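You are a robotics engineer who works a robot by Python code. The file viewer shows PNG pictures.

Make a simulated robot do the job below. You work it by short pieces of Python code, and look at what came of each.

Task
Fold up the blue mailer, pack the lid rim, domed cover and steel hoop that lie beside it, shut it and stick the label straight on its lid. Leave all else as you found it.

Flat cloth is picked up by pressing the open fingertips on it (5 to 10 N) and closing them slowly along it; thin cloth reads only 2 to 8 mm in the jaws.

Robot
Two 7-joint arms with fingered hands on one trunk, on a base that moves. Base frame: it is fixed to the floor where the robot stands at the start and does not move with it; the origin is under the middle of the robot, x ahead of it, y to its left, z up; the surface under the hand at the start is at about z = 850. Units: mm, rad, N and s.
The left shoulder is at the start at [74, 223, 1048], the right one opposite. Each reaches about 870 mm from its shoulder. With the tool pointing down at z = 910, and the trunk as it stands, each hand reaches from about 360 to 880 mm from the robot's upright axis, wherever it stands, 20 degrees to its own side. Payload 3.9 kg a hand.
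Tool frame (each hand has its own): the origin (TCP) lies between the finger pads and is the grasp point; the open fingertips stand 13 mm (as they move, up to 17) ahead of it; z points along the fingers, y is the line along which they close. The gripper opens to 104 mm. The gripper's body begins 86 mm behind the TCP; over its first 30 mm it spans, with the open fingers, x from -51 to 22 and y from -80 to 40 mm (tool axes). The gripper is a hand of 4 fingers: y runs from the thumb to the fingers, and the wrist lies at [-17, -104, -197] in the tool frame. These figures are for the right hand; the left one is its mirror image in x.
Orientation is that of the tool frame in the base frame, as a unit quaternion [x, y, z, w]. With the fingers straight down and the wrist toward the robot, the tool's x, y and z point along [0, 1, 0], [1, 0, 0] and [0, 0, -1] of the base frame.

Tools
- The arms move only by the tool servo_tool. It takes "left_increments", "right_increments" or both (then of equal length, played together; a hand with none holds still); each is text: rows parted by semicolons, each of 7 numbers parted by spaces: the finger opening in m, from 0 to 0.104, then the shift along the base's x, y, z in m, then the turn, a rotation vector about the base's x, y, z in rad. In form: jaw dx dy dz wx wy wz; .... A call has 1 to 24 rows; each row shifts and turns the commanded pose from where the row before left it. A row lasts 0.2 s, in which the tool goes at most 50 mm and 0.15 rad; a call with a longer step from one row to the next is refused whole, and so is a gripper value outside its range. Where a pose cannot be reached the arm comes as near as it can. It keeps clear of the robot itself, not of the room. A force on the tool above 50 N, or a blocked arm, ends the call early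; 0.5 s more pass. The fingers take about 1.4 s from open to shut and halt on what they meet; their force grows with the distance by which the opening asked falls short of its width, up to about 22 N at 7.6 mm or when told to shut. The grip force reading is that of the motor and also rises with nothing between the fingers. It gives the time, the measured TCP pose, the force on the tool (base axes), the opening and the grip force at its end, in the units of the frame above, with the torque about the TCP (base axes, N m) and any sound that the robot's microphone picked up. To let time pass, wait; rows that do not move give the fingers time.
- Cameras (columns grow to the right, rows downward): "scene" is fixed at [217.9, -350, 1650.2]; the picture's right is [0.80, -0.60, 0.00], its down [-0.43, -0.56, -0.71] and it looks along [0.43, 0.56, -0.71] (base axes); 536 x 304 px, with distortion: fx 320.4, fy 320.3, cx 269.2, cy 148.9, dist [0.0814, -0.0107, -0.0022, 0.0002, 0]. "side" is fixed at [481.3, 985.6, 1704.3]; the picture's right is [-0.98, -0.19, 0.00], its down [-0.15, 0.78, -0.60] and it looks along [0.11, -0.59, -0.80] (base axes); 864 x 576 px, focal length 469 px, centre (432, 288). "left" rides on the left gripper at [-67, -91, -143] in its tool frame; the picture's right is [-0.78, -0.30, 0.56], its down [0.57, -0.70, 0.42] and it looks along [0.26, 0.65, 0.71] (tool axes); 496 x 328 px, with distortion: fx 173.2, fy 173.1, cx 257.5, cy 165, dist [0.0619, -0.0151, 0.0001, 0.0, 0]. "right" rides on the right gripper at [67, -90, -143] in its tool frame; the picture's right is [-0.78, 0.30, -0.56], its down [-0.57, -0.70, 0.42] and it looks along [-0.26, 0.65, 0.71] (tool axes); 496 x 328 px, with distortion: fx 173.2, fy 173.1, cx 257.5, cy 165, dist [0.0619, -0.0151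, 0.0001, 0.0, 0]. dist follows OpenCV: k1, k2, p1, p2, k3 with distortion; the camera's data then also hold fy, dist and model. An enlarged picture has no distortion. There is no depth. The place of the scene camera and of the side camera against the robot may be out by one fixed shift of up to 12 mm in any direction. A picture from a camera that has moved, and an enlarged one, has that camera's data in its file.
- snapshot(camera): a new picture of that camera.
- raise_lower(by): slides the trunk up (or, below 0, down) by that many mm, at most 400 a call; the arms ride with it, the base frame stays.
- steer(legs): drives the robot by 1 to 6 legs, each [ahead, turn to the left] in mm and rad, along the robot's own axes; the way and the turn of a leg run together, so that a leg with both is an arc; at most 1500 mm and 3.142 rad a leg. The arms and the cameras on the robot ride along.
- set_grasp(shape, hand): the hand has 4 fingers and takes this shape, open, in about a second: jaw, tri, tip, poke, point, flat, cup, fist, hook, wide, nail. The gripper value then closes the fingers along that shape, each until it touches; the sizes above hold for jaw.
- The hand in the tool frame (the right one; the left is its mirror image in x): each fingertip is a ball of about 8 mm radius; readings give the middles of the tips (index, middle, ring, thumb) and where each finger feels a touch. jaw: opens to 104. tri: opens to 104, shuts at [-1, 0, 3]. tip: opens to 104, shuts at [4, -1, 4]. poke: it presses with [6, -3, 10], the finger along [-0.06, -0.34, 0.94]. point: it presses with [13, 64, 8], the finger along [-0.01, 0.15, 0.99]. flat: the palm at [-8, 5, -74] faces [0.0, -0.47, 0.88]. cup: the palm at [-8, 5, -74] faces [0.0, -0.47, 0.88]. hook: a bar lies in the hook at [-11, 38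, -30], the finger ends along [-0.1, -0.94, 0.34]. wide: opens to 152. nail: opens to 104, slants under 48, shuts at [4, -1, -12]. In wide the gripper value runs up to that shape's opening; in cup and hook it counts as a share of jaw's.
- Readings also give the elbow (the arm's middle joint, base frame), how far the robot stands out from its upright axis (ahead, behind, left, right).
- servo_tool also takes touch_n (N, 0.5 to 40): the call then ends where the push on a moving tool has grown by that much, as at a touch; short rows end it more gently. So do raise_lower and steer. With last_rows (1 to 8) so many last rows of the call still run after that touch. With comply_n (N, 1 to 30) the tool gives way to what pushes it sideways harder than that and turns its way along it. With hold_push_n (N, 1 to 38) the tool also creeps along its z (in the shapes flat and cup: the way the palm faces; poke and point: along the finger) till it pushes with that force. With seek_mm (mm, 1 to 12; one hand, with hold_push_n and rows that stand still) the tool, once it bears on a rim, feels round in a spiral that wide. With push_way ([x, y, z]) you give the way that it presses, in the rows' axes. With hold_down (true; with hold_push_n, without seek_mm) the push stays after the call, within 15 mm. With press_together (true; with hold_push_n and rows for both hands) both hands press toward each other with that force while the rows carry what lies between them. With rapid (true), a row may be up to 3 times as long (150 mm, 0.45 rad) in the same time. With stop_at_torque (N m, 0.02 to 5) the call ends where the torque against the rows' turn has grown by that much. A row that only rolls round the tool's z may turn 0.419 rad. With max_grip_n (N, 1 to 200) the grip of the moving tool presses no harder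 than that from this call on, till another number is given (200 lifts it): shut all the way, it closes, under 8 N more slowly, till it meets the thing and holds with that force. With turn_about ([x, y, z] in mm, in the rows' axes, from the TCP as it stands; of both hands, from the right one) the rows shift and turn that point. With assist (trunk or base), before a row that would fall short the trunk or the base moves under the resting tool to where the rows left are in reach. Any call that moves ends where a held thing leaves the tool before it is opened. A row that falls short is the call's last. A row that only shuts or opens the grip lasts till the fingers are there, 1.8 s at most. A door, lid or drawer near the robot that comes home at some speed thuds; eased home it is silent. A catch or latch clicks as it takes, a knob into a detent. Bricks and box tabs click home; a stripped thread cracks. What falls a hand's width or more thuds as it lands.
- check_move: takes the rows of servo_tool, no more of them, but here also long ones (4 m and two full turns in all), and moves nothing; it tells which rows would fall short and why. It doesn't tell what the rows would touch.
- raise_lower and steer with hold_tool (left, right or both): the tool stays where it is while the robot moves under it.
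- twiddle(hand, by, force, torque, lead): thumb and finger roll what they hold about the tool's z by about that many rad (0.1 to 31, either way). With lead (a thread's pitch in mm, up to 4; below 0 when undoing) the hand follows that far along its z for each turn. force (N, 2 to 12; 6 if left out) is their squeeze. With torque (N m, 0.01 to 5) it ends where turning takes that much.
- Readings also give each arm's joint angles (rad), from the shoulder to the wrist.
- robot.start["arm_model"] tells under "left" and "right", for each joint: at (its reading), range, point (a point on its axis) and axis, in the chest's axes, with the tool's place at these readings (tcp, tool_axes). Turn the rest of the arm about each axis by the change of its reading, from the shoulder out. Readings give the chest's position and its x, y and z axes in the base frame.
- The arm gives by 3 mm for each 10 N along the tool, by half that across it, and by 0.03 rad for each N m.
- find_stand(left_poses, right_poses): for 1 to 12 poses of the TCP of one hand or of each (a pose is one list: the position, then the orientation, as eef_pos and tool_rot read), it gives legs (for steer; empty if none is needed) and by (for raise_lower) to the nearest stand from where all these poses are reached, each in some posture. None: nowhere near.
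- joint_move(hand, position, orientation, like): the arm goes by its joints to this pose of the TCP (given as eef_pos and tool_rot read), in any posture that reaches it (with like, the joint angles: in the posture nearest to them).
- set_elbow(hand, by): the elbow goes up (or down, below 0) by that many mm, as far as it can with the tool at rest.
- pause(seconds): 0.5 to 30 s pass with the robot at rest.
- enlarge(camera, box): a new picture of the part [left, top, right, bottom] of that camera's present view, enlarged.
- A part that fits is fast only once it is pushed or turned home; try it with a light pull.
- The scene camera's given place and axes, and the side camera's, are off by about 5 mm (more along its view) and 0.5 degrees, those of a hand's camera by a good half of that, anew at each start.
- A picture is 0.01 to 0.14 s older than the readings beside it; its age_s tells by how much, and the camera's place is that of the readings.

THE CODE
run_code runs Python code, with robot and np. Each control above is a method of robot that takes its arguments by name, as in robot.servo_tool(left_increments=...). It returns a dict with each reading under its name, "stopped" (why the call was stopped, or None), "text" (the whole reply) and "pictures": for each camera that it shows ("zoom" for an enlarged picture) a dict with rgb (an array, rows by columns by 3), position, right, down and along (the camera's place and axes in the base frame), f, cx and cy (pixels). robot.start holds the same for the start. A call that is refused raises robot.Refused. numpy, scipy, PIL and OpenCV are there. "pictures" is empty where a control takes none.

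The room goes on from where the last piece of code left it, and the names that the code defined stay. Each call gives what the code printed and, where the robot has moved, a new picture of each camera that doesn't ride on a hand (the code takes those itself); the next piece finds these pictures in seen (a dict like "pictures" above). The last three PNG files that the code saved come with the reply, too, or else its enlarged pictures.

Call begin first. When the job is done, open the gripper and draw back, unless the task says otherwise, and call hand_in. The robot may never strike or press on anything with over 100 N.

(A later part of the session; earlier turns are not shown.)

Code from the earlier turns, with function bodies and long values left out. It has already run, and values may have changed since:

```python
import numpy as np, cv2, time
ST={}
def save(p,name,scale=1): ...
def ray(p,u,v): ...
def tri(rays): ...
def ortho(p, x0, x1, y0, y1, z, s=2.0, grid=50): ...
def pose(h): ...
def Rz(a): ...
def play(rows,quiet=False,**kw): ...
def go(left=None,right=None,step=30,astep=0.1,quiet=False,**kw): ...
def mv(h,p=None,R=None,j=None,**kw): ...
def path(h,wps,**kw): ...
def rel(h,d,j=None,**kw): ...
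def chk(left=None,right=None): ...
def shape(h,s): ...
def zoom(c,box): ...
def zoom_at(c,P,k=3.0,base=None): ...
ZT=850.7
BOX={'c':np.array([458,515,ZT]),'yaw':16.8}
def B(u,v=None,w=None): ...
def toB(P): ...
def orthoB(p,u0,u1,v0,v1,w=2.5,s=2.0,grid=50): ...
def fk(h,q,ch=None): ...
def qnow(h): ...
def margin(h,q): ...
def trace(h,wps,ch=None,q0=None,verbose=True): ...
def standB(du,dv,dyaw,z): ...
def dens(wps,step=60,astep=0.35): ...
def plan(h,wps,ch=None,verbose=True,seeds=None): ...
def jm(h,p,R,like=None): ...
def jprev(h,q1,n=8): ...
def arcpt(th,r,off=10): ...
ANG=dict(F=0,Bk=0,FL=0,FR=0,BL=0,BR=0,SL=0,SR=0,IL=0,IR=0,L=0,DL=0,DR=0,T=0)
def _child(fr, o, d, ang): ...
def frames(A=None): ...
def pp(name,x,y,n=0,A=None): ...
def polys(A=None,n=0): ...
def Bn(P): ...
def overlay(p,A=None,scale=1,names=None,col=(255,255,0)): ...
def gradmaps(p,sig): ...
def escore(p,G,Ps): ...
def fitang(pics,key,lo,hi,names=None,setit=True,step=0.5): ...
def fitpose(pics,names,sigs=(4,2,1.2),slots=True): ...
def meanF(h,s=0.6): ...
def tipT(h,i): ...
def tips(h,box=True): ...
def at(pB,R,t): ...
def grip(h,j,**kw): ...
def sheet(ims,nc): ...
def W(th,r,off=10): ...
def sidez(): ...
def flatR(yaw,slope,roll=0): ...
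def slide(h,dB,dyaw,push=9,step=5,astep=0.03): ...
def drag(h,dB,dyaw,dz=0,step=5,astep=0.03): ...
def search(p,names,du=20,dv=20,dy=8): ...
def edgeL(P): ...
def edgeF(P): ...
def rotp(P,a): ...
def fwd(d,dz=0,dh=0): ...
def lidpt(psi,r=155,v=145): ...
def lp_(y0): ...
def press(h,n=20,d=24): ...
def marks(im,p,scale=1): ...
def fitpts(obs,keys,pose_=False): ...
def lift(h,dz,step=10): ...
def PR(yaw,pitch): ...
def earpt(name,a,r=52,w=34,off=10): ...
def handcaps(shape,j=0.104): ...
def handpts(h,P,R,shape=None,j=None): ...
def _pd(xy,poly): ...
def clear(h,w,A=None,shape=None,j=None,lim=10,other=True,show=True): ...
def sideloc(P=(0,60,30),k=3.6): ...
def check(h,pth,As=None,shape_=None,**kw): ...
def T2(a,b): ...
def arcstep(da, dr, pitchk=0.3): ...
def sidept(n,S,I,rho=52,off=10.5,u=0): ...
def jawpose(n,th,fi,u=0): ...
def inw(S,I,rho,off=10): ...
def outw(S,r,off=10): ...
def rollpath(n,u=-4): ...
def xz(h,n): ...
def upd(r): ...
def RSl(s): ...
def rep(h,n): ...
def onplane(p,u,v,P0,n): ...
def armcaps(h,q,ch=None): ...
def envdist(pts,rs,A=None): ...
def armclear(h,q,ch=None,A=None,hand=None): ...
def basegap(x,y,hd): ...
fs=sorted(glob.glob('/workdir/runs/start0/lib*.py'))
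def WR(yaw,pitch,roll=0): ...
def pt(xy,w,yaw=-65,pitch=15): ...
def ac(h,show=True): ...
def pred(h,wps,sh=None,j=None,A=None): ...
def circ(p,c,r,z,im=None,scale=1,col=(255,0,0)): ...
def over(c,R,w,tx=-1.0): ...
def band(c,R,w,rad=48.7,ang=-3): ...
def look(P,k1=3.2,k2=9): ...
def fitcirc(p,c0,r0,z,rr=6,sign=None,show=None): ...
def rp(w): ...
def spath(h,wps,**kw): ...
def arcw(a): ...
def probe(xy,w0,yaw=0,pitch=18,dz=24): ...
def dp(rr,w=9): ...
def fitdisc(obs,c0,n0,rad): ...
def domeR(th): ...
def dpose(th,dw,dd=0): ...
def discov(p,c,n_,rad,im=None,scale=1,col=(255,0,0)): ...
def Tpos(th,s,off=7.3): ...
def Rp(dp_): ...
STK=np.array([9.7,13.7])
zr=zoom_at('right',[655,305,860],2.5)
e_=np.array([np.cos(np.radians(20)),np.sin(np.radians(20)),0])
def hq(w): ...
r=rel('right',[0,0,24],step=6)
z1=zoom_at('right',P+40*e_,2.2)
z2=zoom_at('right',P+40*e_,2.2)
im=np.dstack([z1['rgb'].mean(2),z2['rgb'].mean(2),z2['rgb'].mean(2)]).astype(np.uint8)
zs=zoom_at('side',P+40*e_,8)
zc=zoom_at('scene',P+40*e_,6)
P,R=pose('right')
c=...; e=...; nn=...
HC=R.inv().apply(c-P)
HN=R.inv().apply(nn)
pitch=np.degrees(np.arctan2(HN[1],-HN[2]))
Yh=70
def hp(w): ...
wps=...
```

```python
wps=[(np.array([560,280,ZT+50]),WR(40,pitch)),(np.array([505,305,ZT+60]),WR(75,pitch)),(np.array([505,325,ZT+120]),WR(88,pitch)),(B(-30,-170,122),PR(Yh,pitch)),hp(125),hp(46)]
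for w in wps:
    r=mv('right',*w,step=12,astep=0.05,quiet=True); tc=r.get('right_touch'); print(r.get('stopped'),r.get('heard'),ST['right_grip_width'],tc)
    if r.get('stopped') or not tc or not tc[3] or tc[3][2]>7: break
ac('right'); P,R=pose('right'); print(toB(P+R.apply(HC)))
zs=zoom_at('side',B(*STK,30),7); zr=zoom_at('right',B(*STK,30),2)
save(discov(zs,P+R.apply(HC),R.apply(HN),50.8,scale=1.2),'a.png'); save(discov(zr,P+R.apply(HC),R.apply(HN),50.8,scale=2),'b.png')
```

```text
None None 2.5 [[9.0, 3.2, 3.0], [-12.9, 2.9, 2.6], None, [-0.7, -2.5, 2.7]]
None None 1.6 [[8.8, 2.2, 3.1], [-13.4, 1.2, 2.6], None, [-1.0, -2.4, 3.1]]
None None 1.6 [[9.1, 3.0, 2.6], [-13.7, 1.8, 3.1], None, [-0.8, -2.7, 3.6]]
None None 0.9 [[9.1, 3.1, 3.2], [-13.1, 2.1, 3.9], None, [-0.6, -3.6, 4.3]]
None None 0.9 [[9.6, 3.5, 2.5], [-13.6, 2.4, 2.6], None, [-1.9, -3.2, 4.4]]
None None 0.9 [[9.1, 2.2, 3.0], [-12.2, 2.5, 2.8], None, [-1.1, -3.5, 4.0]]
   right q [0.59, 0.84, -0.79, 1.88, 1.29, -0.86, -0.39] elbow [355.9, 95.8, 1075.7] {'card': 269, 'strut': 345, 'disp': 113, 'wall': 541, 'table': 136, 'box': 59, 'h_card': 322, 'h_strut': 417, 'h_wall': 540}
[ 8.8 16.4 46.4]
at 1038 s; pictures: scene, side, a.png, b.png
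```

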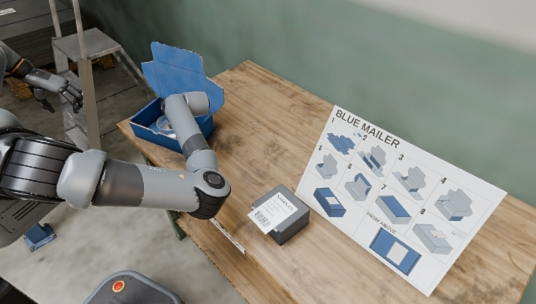

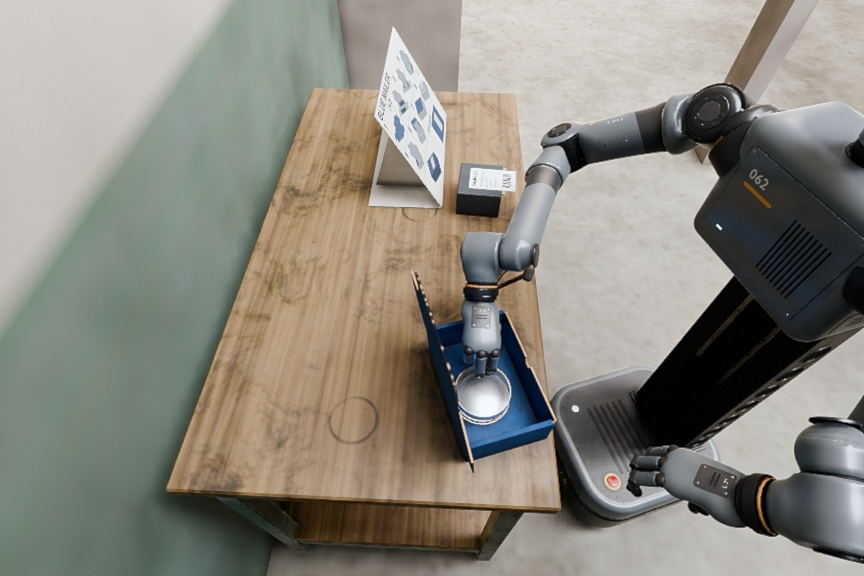

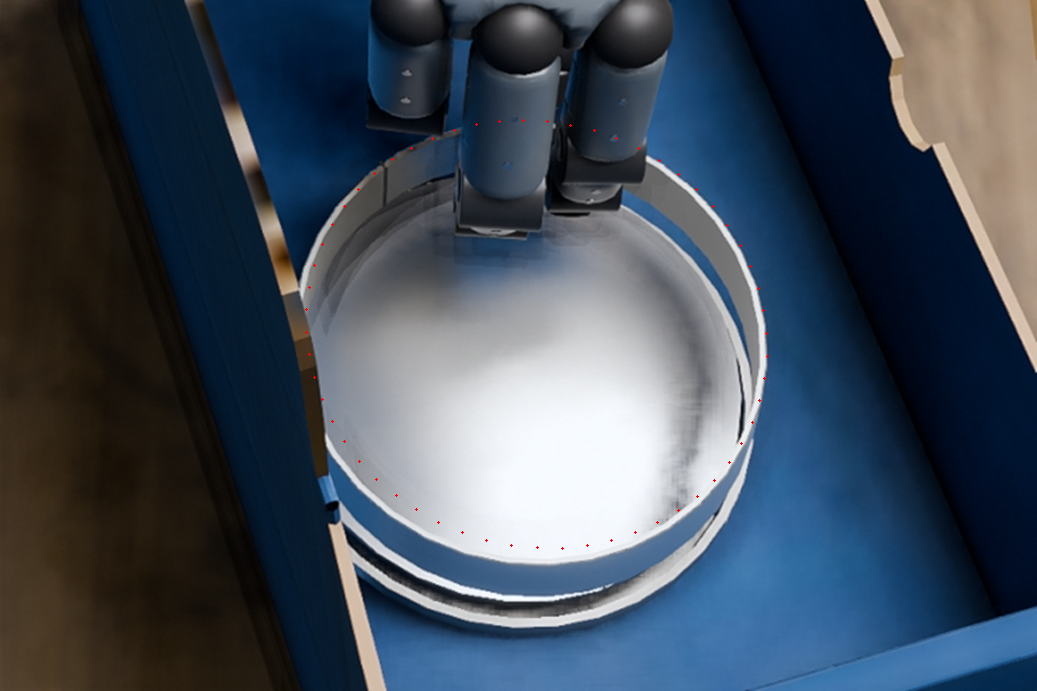

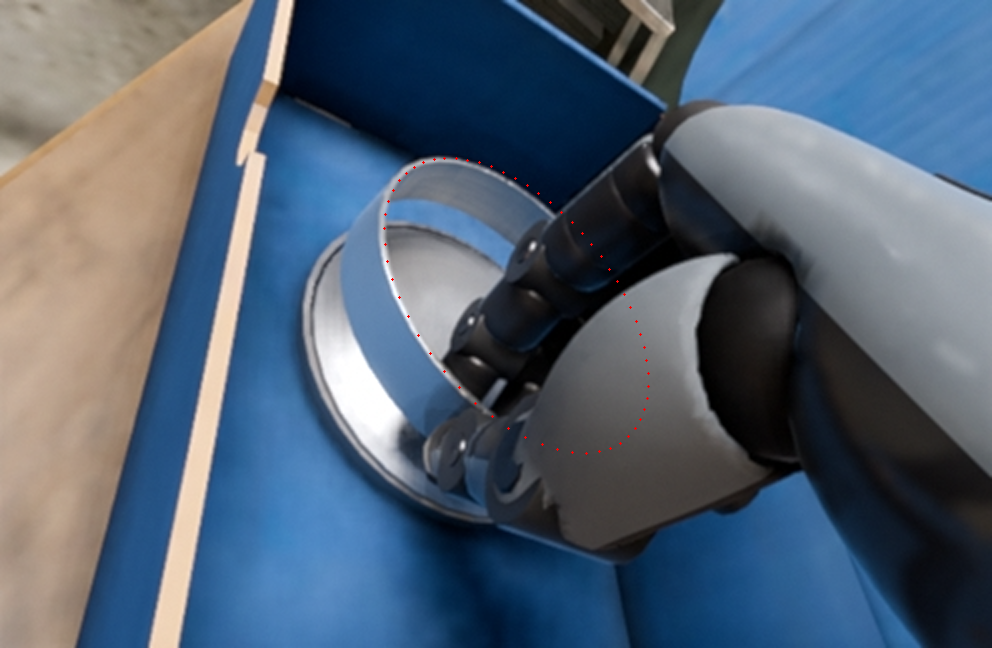

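```python
RB=lambda v: Rz(BOX['yaw']).apply(np.array(v,float))
rel('right',RB([0.3,-4,0]),step=3,quiet=True)
r=rel('right',[0,0,-18],step=2,touch_n=2); P,R=pose('right'); print(toB(P+R.apply(HC)),r.get('right_touch'))
r=play({'right':[[j,0,0,0,0,0,0] for j in (0.005,0.009,0.013,0.013)]},max_grip_n=200)
r=rel('right',[0,0,28],step=5,quiet=True); r=mv('right',B(-5,-35,115),PR(70,6),step=20)
zs=zoom_at('side',B(*STK,20),6); zr=zoom_at('right',B(*STK,20),2); save(zs,'a.png',1.2); save(zr,'b.png',2)
save(sheet([orthoB(z_,-65,75,-65,85,31,4,25) for z_ in (zs,zr)],2),'c.png')
```

```text
STOPPED: stopped in row 9 (right hand): the force on the tool changed by as much as was asked; the commanded pose now lies on the row's line, as far along as the tool got
  * stopped in row 9 (right hand) : the force on the tool changed by as much as was asked; the commanded pose now lies on the row's line, as far along as the tool got
  right pos [463.6 548.3 877.2] F [-0.1, 0.5, 1.4] T [-0.05, -0.05, 0.0] w 0.9 gf 15.3
[ 8.7 11.  32.1] [[8.7, 2.7, 3.0], [-13.0, 2.0, 2.9], None, [-0.8, -2.8, 2.9]]
  right pos [461.9 547.8 876.6] F [0.1, 0.7, 0.0] T [-0.02, -0.02, -0.02] w 11.5 gf 0.0
  right pos [470.5 550.4 965.8] F [1.1, -0.6, 0.4] T [0.03, 0.03, 0.03] w 11.6 gf 0.1
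at 1045 s; pictures: scene, side, a.png, b.png, c.png
```

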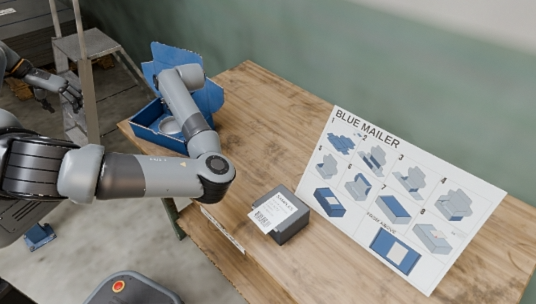

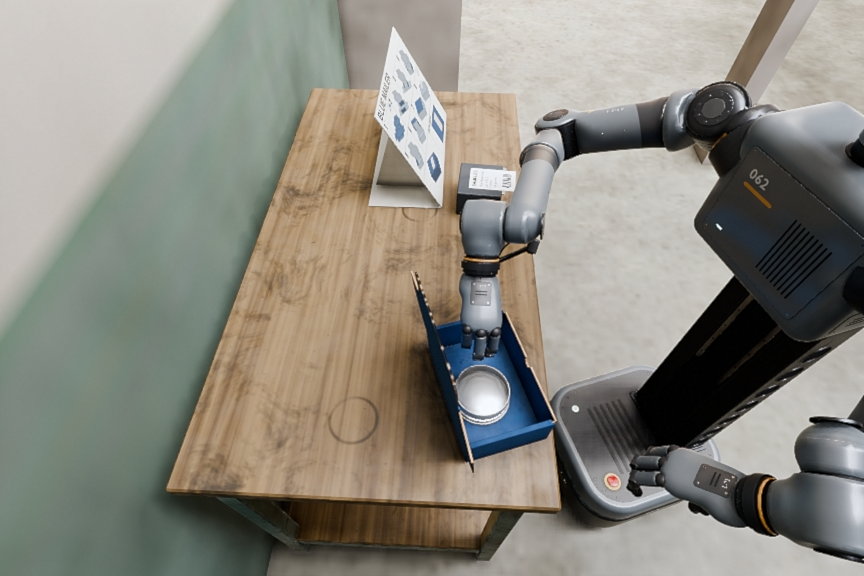

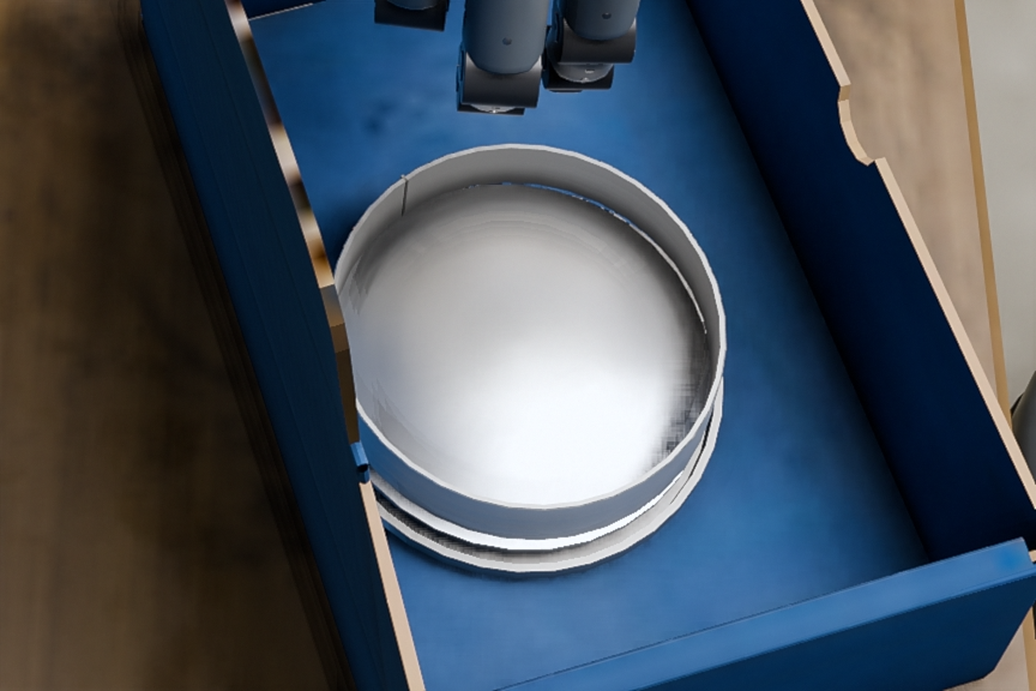

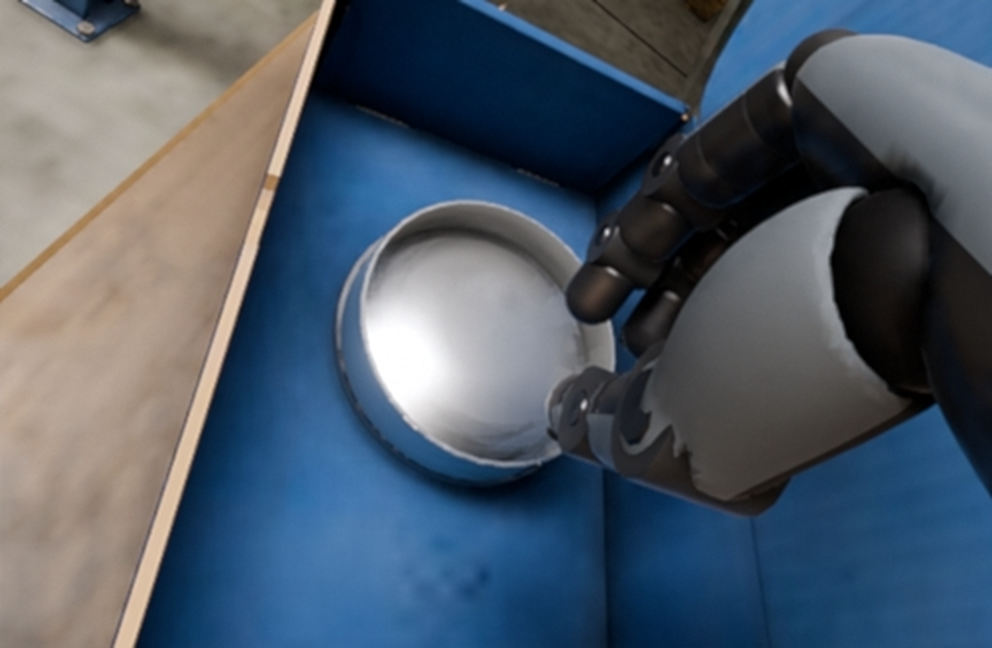

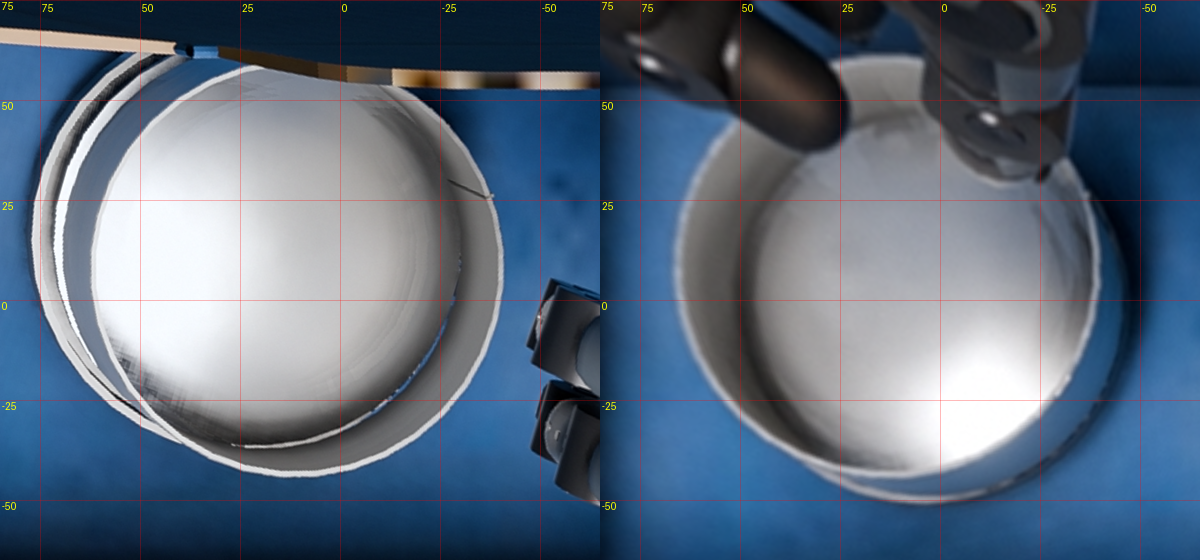

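```python
wps=[(B(-25,-70,150),PR(55,6)),(np.array([450,330,ZT+170]),WR(30,6))]
pred('right',wps); path('right',wps,step=25); shape('right','jaw')
s6=open(fs[5]).read(); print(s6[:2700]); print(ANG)
zc=zoom('scene',[300,150,480,300]); save(zc,'a.png',2.4)
```

```text
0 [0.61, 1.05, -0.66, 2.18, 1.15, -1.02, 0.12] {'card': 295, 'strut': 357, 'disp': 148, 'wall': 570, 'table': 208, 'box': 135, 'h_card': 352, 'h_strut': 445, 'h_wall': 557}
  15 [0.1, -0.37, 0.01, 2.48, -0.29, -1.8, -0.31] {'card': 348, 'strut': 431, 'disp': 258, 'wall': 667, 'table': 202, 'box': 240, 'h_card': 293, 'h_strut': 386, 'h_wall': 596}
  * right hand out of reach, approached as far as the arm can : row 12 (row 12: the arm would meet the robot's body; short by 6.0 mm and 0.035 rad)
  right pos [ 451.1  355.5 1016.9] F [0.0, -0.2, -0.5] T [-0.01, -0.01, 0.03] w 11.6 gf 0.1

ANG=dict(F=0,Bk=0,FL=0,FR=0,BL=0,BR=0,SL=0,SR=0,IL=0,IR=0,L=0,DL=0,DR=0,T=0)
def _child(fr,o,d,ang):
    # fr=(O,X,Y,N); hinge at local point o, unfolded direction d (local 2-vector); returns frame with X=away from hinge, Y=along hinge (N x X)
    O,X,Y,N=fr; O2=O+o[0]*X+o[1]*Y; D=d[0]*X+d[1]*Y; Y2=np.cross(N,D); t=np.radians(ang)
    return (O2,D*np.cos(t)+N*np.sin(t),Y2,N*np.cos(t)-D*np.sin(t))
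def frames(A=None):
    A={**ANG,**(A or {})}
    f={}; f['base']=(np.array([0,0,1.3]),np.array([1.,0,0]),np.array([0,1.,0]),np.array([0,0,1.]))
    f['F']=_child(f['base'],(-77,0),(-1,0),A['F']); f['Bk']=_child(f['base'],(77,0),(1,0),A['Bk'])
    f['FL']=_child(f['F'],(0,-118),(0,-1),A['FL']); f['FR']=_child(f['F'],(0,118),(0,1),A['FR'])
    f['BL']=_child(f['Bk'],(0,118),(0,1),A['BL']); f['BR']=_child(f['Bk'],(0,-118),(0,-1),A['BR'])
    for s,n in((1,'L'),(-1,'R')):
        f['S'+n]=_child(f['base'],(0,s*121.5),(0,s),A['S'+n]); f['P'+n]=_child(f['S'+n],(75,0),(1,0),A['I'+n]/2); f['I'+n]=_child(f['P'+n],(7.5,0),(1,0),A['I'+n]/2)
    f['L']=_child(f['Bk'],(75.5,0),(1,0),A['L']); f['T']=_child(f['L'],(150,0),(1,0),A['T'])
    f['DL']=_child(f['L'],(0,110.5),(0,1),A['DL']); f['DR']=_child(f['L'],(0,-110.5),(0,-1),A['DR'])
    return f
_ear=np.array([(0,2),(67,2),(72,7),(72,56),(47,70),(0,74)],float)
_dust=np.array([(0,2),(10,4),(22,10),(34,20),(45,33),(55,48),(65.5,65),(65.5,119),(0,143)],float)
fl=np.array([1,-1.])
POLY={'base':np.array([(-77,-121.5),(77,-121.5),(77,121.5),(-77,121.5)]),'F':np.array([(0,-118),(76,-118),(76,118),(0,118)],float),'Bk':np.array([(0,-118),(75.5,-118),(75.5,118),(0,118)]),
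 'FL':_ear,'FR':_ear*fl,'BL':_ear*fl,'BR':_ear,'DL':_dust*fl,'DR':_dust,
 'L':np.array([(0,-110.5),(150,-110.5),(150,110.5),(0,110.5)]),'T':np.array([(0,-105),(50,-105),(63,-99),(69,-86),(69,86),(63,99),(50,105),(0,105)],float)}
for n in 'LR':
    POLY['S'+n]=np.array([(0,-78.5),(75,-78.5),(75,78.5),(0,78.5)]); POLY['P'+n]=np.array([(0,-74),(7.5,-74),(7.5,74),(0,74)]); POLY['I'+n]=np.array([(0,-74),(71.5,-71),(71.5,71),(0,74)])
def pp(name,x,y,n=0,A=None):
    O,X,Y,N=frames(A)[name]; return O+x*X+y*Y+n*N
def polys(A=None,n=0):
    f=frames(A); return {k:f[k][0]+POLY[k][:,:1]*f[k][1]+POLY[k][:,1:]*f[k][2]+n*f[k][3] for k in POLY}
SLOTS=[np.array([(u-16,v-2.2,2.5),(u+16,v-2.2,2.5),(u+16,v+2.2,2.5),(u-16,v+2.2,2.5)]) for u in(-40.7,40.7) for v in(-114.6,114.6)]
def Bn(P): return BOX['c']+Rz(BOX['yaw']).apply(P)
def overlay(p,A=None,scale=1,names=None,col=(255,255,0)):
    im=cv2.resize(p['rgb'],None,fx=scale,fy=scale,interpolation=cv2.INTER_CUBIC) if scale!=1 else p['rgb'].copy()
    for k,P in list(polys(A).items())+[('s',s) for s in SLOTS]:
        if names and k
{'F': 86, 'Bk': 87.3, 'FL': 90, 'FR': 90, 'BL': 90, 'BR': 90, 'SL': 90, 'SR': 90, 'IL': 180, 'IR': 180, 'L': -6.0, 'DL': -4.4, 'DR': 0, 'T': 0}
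at 1050 s; pictures: scene, side, a.png
```

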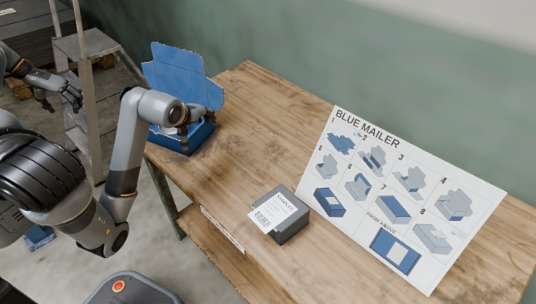

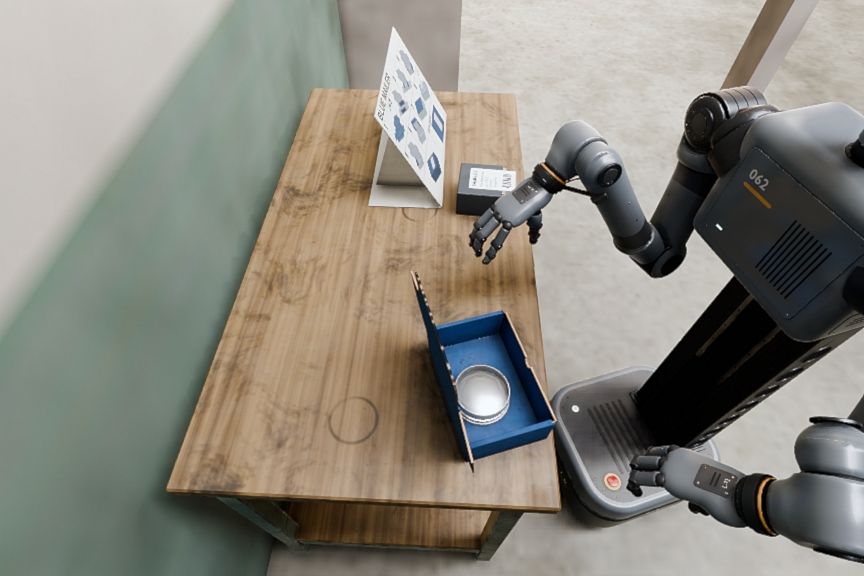

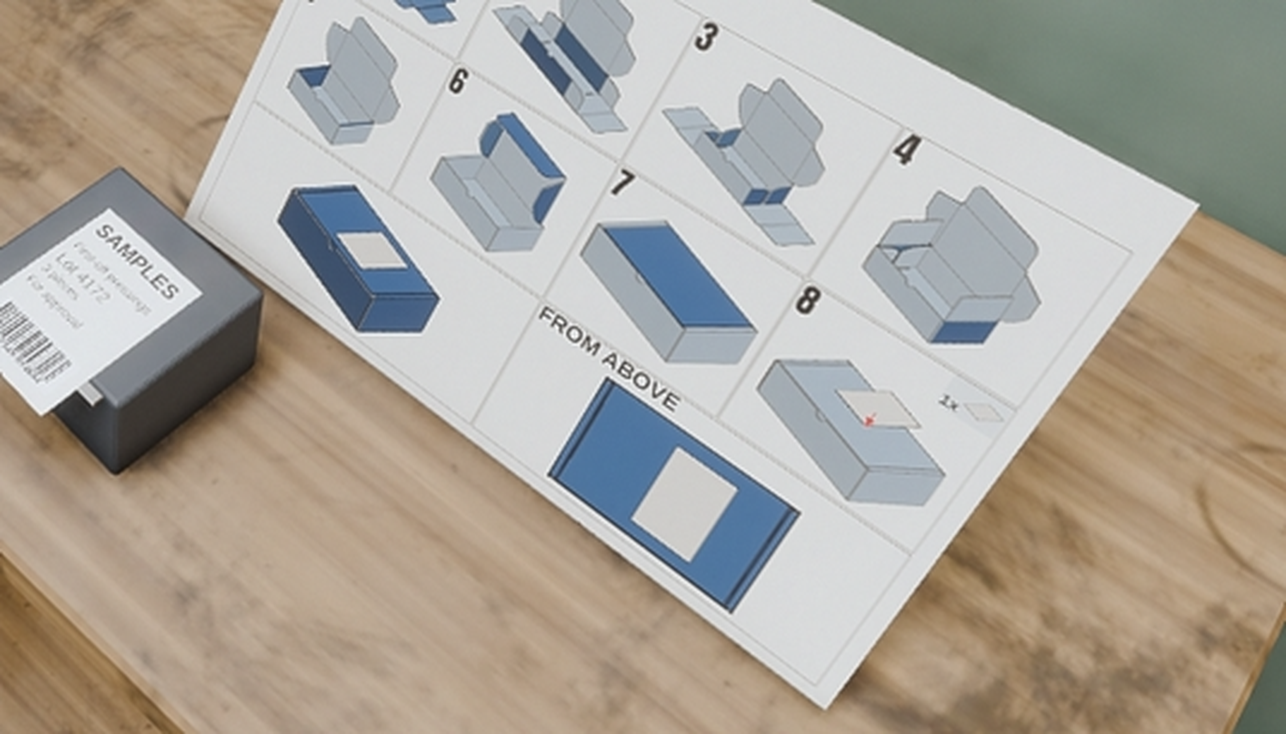

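```python
r=upd(robot.steer(legs=[[-70,0]],hold_tool='right')); print(ST['robot x, y, heading']); r=upd(robot.raise_lower(by=50)); print(ST['chest position']); ac('right'); ac('left')
wR=(B(-70,-190,190),PR(45,20)); wL=(B(-70,190,190),PR(-45,20))
oR=plan('right',[wR]); oL=plan('left',[wL])
for h,w in (('right',wR),('left',wL)): pred(h,[w])
```

```text
[-106.0, 309.7, 0.482]
[-109.3, 312.6, 1277.8]
   right q [0.23, -0.11, 0.01, 2.28, -0.02, -1.76, -0.13] elbow [122.8, 222.3, 1004.5] {'card': 374, 'strut': 457, 'disp': 278, 'wall': 666, 'table': 235, 'box': 281, 'h_card': 311, 'h_strut': 406, 'h_wall': 564}
   left q [-0.04, 0.29, 0.26, 2.5, 0.99, -1.99, -0.52] elbow [-180.2, 629.2, 1000.9] {'card': 889, 'strut': 981, 'disp': 747, 'wall': 926, 'table': 377, 'box': 350, 'h_card': 770, 'h_strut': 865, 'h_wall': 859}
  right err 0 margin 0.38 jump 0.00 q0 [0.16, 0.29, 0.13, 2.13, 0.9, -1.43, -0.49] q1 [0.16, 0.29, 0.13, 2.13, 0.9, -1.43, -0.49] elbow [-476. -292.  159.] [-476. -292.  159.]
  left err 0 margin 0.38 jump 0.00 q0 [0.17, 0.38, -0.01, 2.13, 0.9, -1.32, -0.38] q1 [0.17, 0.38, -0.01, 2.13, 0.9, -1.32, -0.38] elbow [-482.  341.  168.] [-482.  341.  168.]
  0 [0.16, 0.29, 0.13, 2.13, 0.9, -1.43, -0.49] {'card': 287, 'strut': 368, 'disp': 193, 'wall': 604, 'table': 205, 'box': 245, 'h_card': 289, 'h_strut': 367, 'h_wall': 543}
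  0 [0.16, 0.61, -0.11, 2.14, 1.01, -1.15, -0.27] {'card': 803, 'strut': 897, 'disp': 706, 'wall': 787, 'table': 284, 'box': 249, 'h_card': 678, 'h_strut': 773, 'h_wall': 673}
at 1057 s; pictures: scene, side
```

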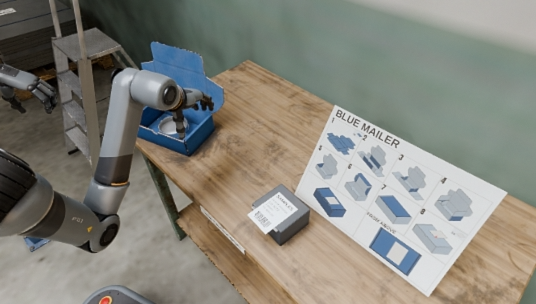

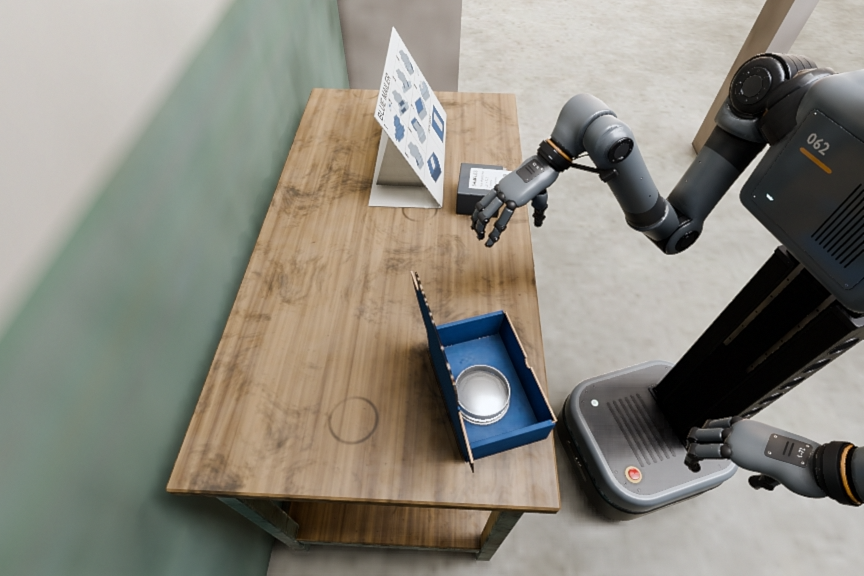

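```python
go(left=wL,right=wR,step=35); r=upd(robot.set_elbow(hand='right',by=40)); shape('right','point'); shape('left','point'); ac('right'); ac('left')
zr=zoom_at('right',B(40,0,140),1.7); zl=zoom_at('left',B(40,0,140),1.7); zs=zoom_at('side',B(40,0,140),3)
save(overlay(zr,scale=2.6),'a.png'); save(overlay(zl,scale=2.6),'b.png'); save(overlay(zs,scale=1.5),'c.png')
```

```text
left pos [ 308.7  722.5 1041. ] F [-0.3, 0.1, -0.2] T [-0.01, 0.01, -0.03] w 57.9 gf 0.1
  right pos [ 479.9  382.2 1040.4] F [0.5, 0.0, 0.1] T [-0.01, 0.02, 0.04] w 95.8 gf 0.0
   right q [0.11, 0.61, 0.0, 2.14, 1.06, -1.18, -0.33] elbow [183.9, 27.7, 1044.9] {'card': 286, 'strut': 367, 'disp': 189, 'wall': 603, 'table': 220, 'box': 245, 'h_card': 290, 'h_strut': 368, 'h_wall': 567}
   left q [0.19, 0.3, 0.02, 2.12, 0.87, -1.38, -0.42] elbow [-113.1, 657.7, 1010.3] {'card': 803, 'strut': 897, 'disp': 708, 'wall': 787, 'table': 284, 'box': 249, 'h_card': 663, 'h_strut': 758, 'h_wall': 676}
at 1066 s; pictures: scene, side, a.png, b.png, c.png
```

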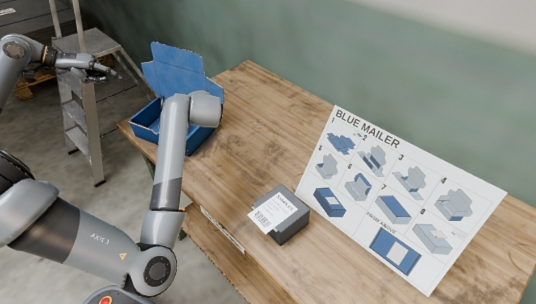

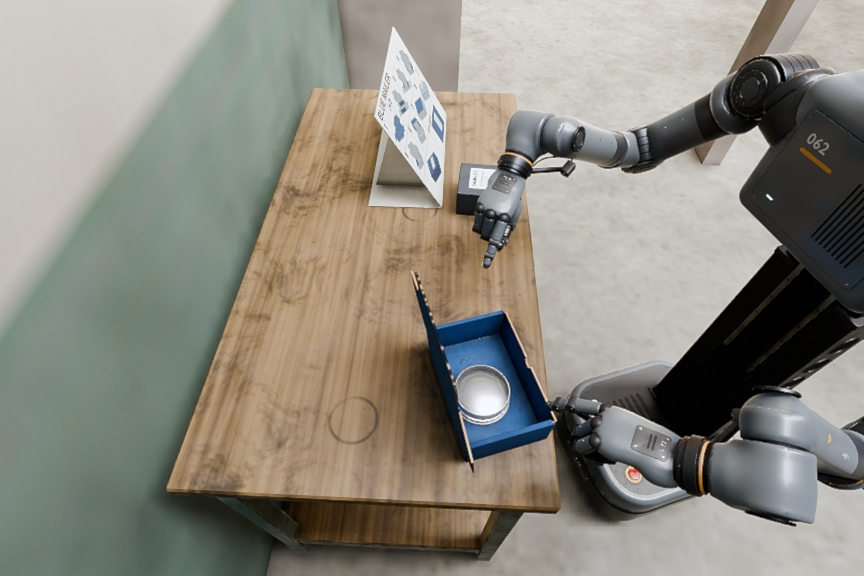

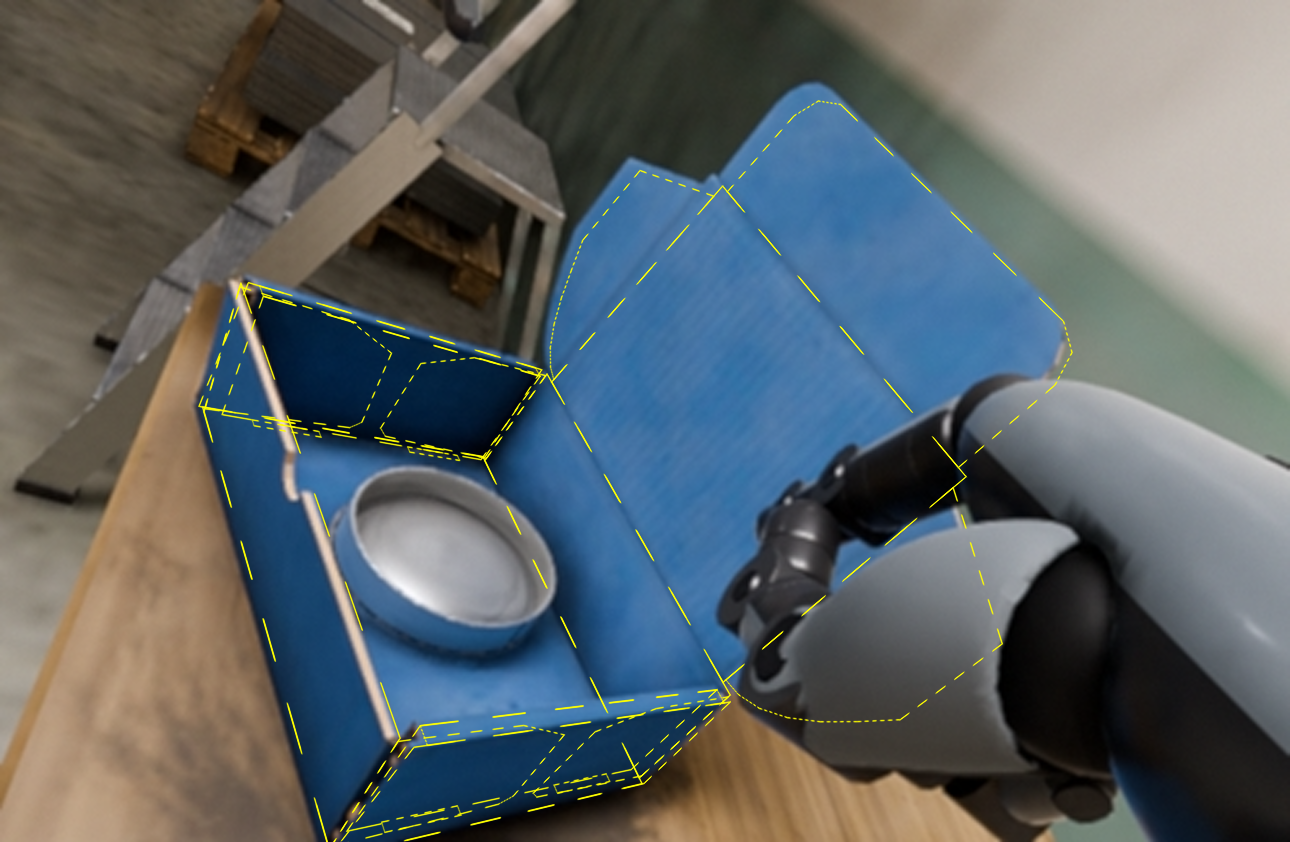

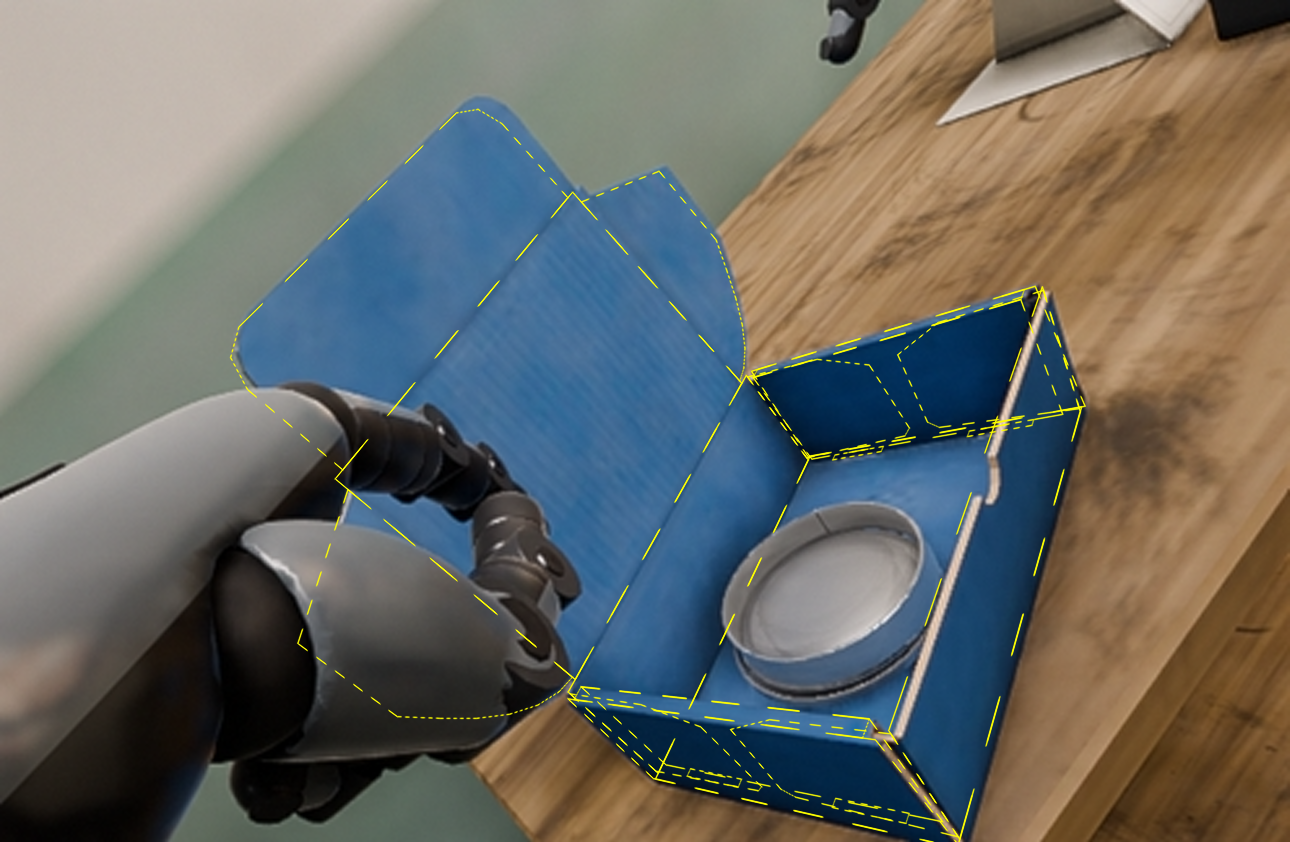

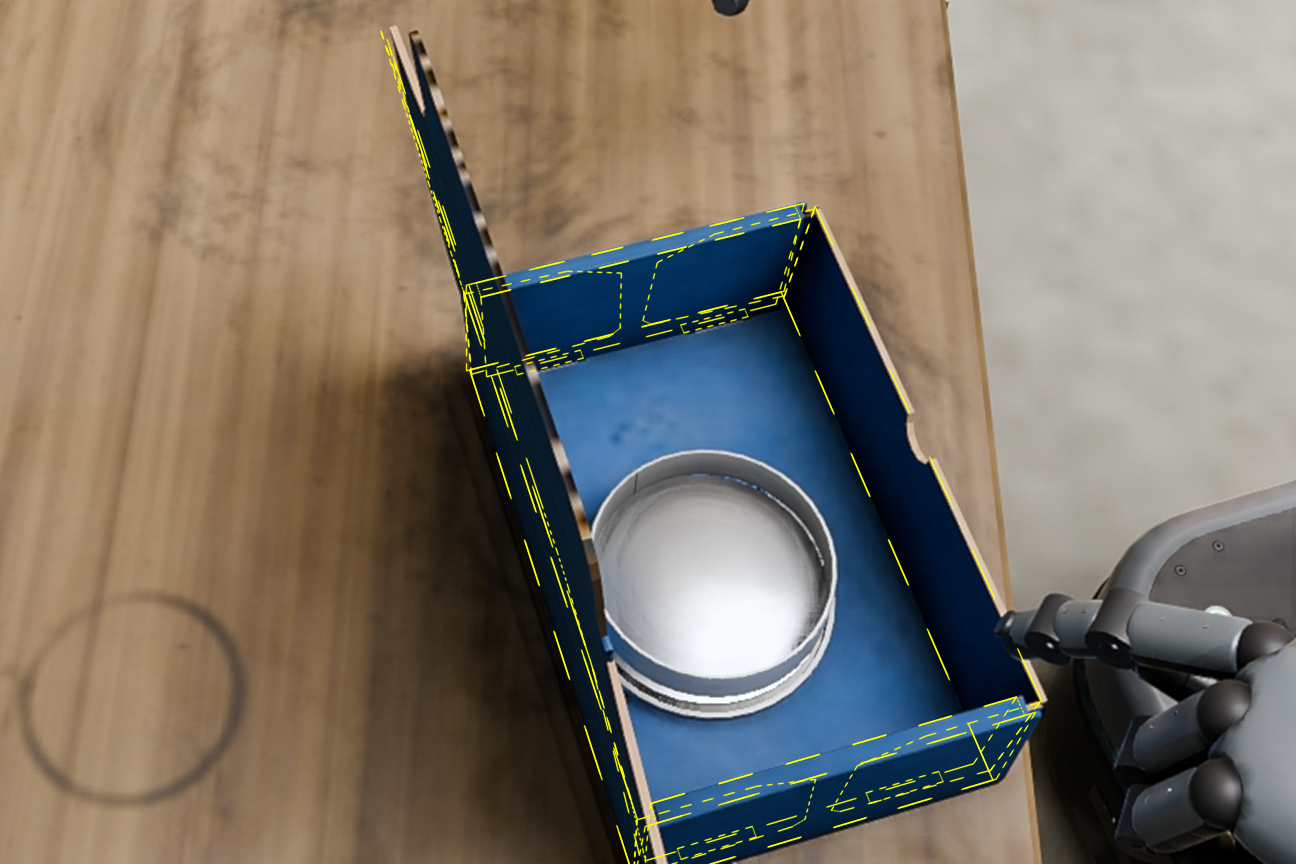

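```python
def TR(*o):
    P,e=tri([ray(p,(u+.5)/s-.5,(v+.5)/s-.5) for p,s,u,v in o]); return toB(P).round(1),np.round(e,1)
print('F left top',TR((zr,2.6,234,281),(zl,2.6,900,737),(zs,1.5,1044,701)))
print('F right top',TR((zr,2.6,392,741),(zl,2.6,1045,290),(zs,1.5,815,208)))
print('notch R',TR((zr,2.6,308,497),(zl,2.6,993,455),(zs,1.5,909,413)))
print('notch L',TR((zr,2.6,289,449),(zl,2.6,979,497),(zs,1.5,929,461)))
print('DR corner',TR((zl,2.6,666,167),(zs,1.5,394,27)))
print('lid top L',TR((zr,2.6,714,175),(zs,1.5,607,645)))
print('P right front inner',TR((zr,2.6,416,726),(zs,1.5,800,211)))
print('P left front inner',TR((zl,2.6,872,720),(zs,1.5,1018,698),(zr,2.6,257,285)))
for L_ in (-6,-3.5): print(L_,pp('DR',65.5,119,A={'L':L_}),pp('L',150,110.5,A={'L':L_}),pp('T',69,0,A={'L':L_}))
ANG['L']=-3.5; ANG['DL']=-2
save(overlay(zs,scale=1.5,names=['L','T','DL','DR']),'c.png'); save(overlay(zr,scale=2.6,names=['L','T','DL','DR']),'a.png')
```

```text
F left top (array([-84.6, 118.8,  75.6]), array([0.8, 1.1, 0.8]))
F right top (array([ -83.1, -117.9,   74.9]), array([0.6, 0.2, 0.5]))
notch R (array([-83.8, -11.3,  74.7]), array([0.4, 0.7, 0.7]))
notch L (array([-84.1,  12.4,  75.3]), array([1.6, 0.9, 2.1]))
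DR corner (array([  93. , -176.3,  194.1]), array([0.2, 0.2]))
lid top L (array([ 95.6, 109. , 227.4]), array([1.8, 1.8]))
P right front inner (array([ -75.5, -115.8,   78.2]), array([1.2, 1.2]))
P left front inner (array([-75.6, 115.8,  78.4]), array([0.8, 1.9, 1.5]))
-6 [  98.6 -176.   194.3] [103.2 110.5 225. ] [113.7   0.  293.2]
-3.5 [  93.4 -176.   195. ] [ 96.8 110.5 225.8] [104.2   0.  294.4]
at 1066 s; pictures: c.png, a.png
```

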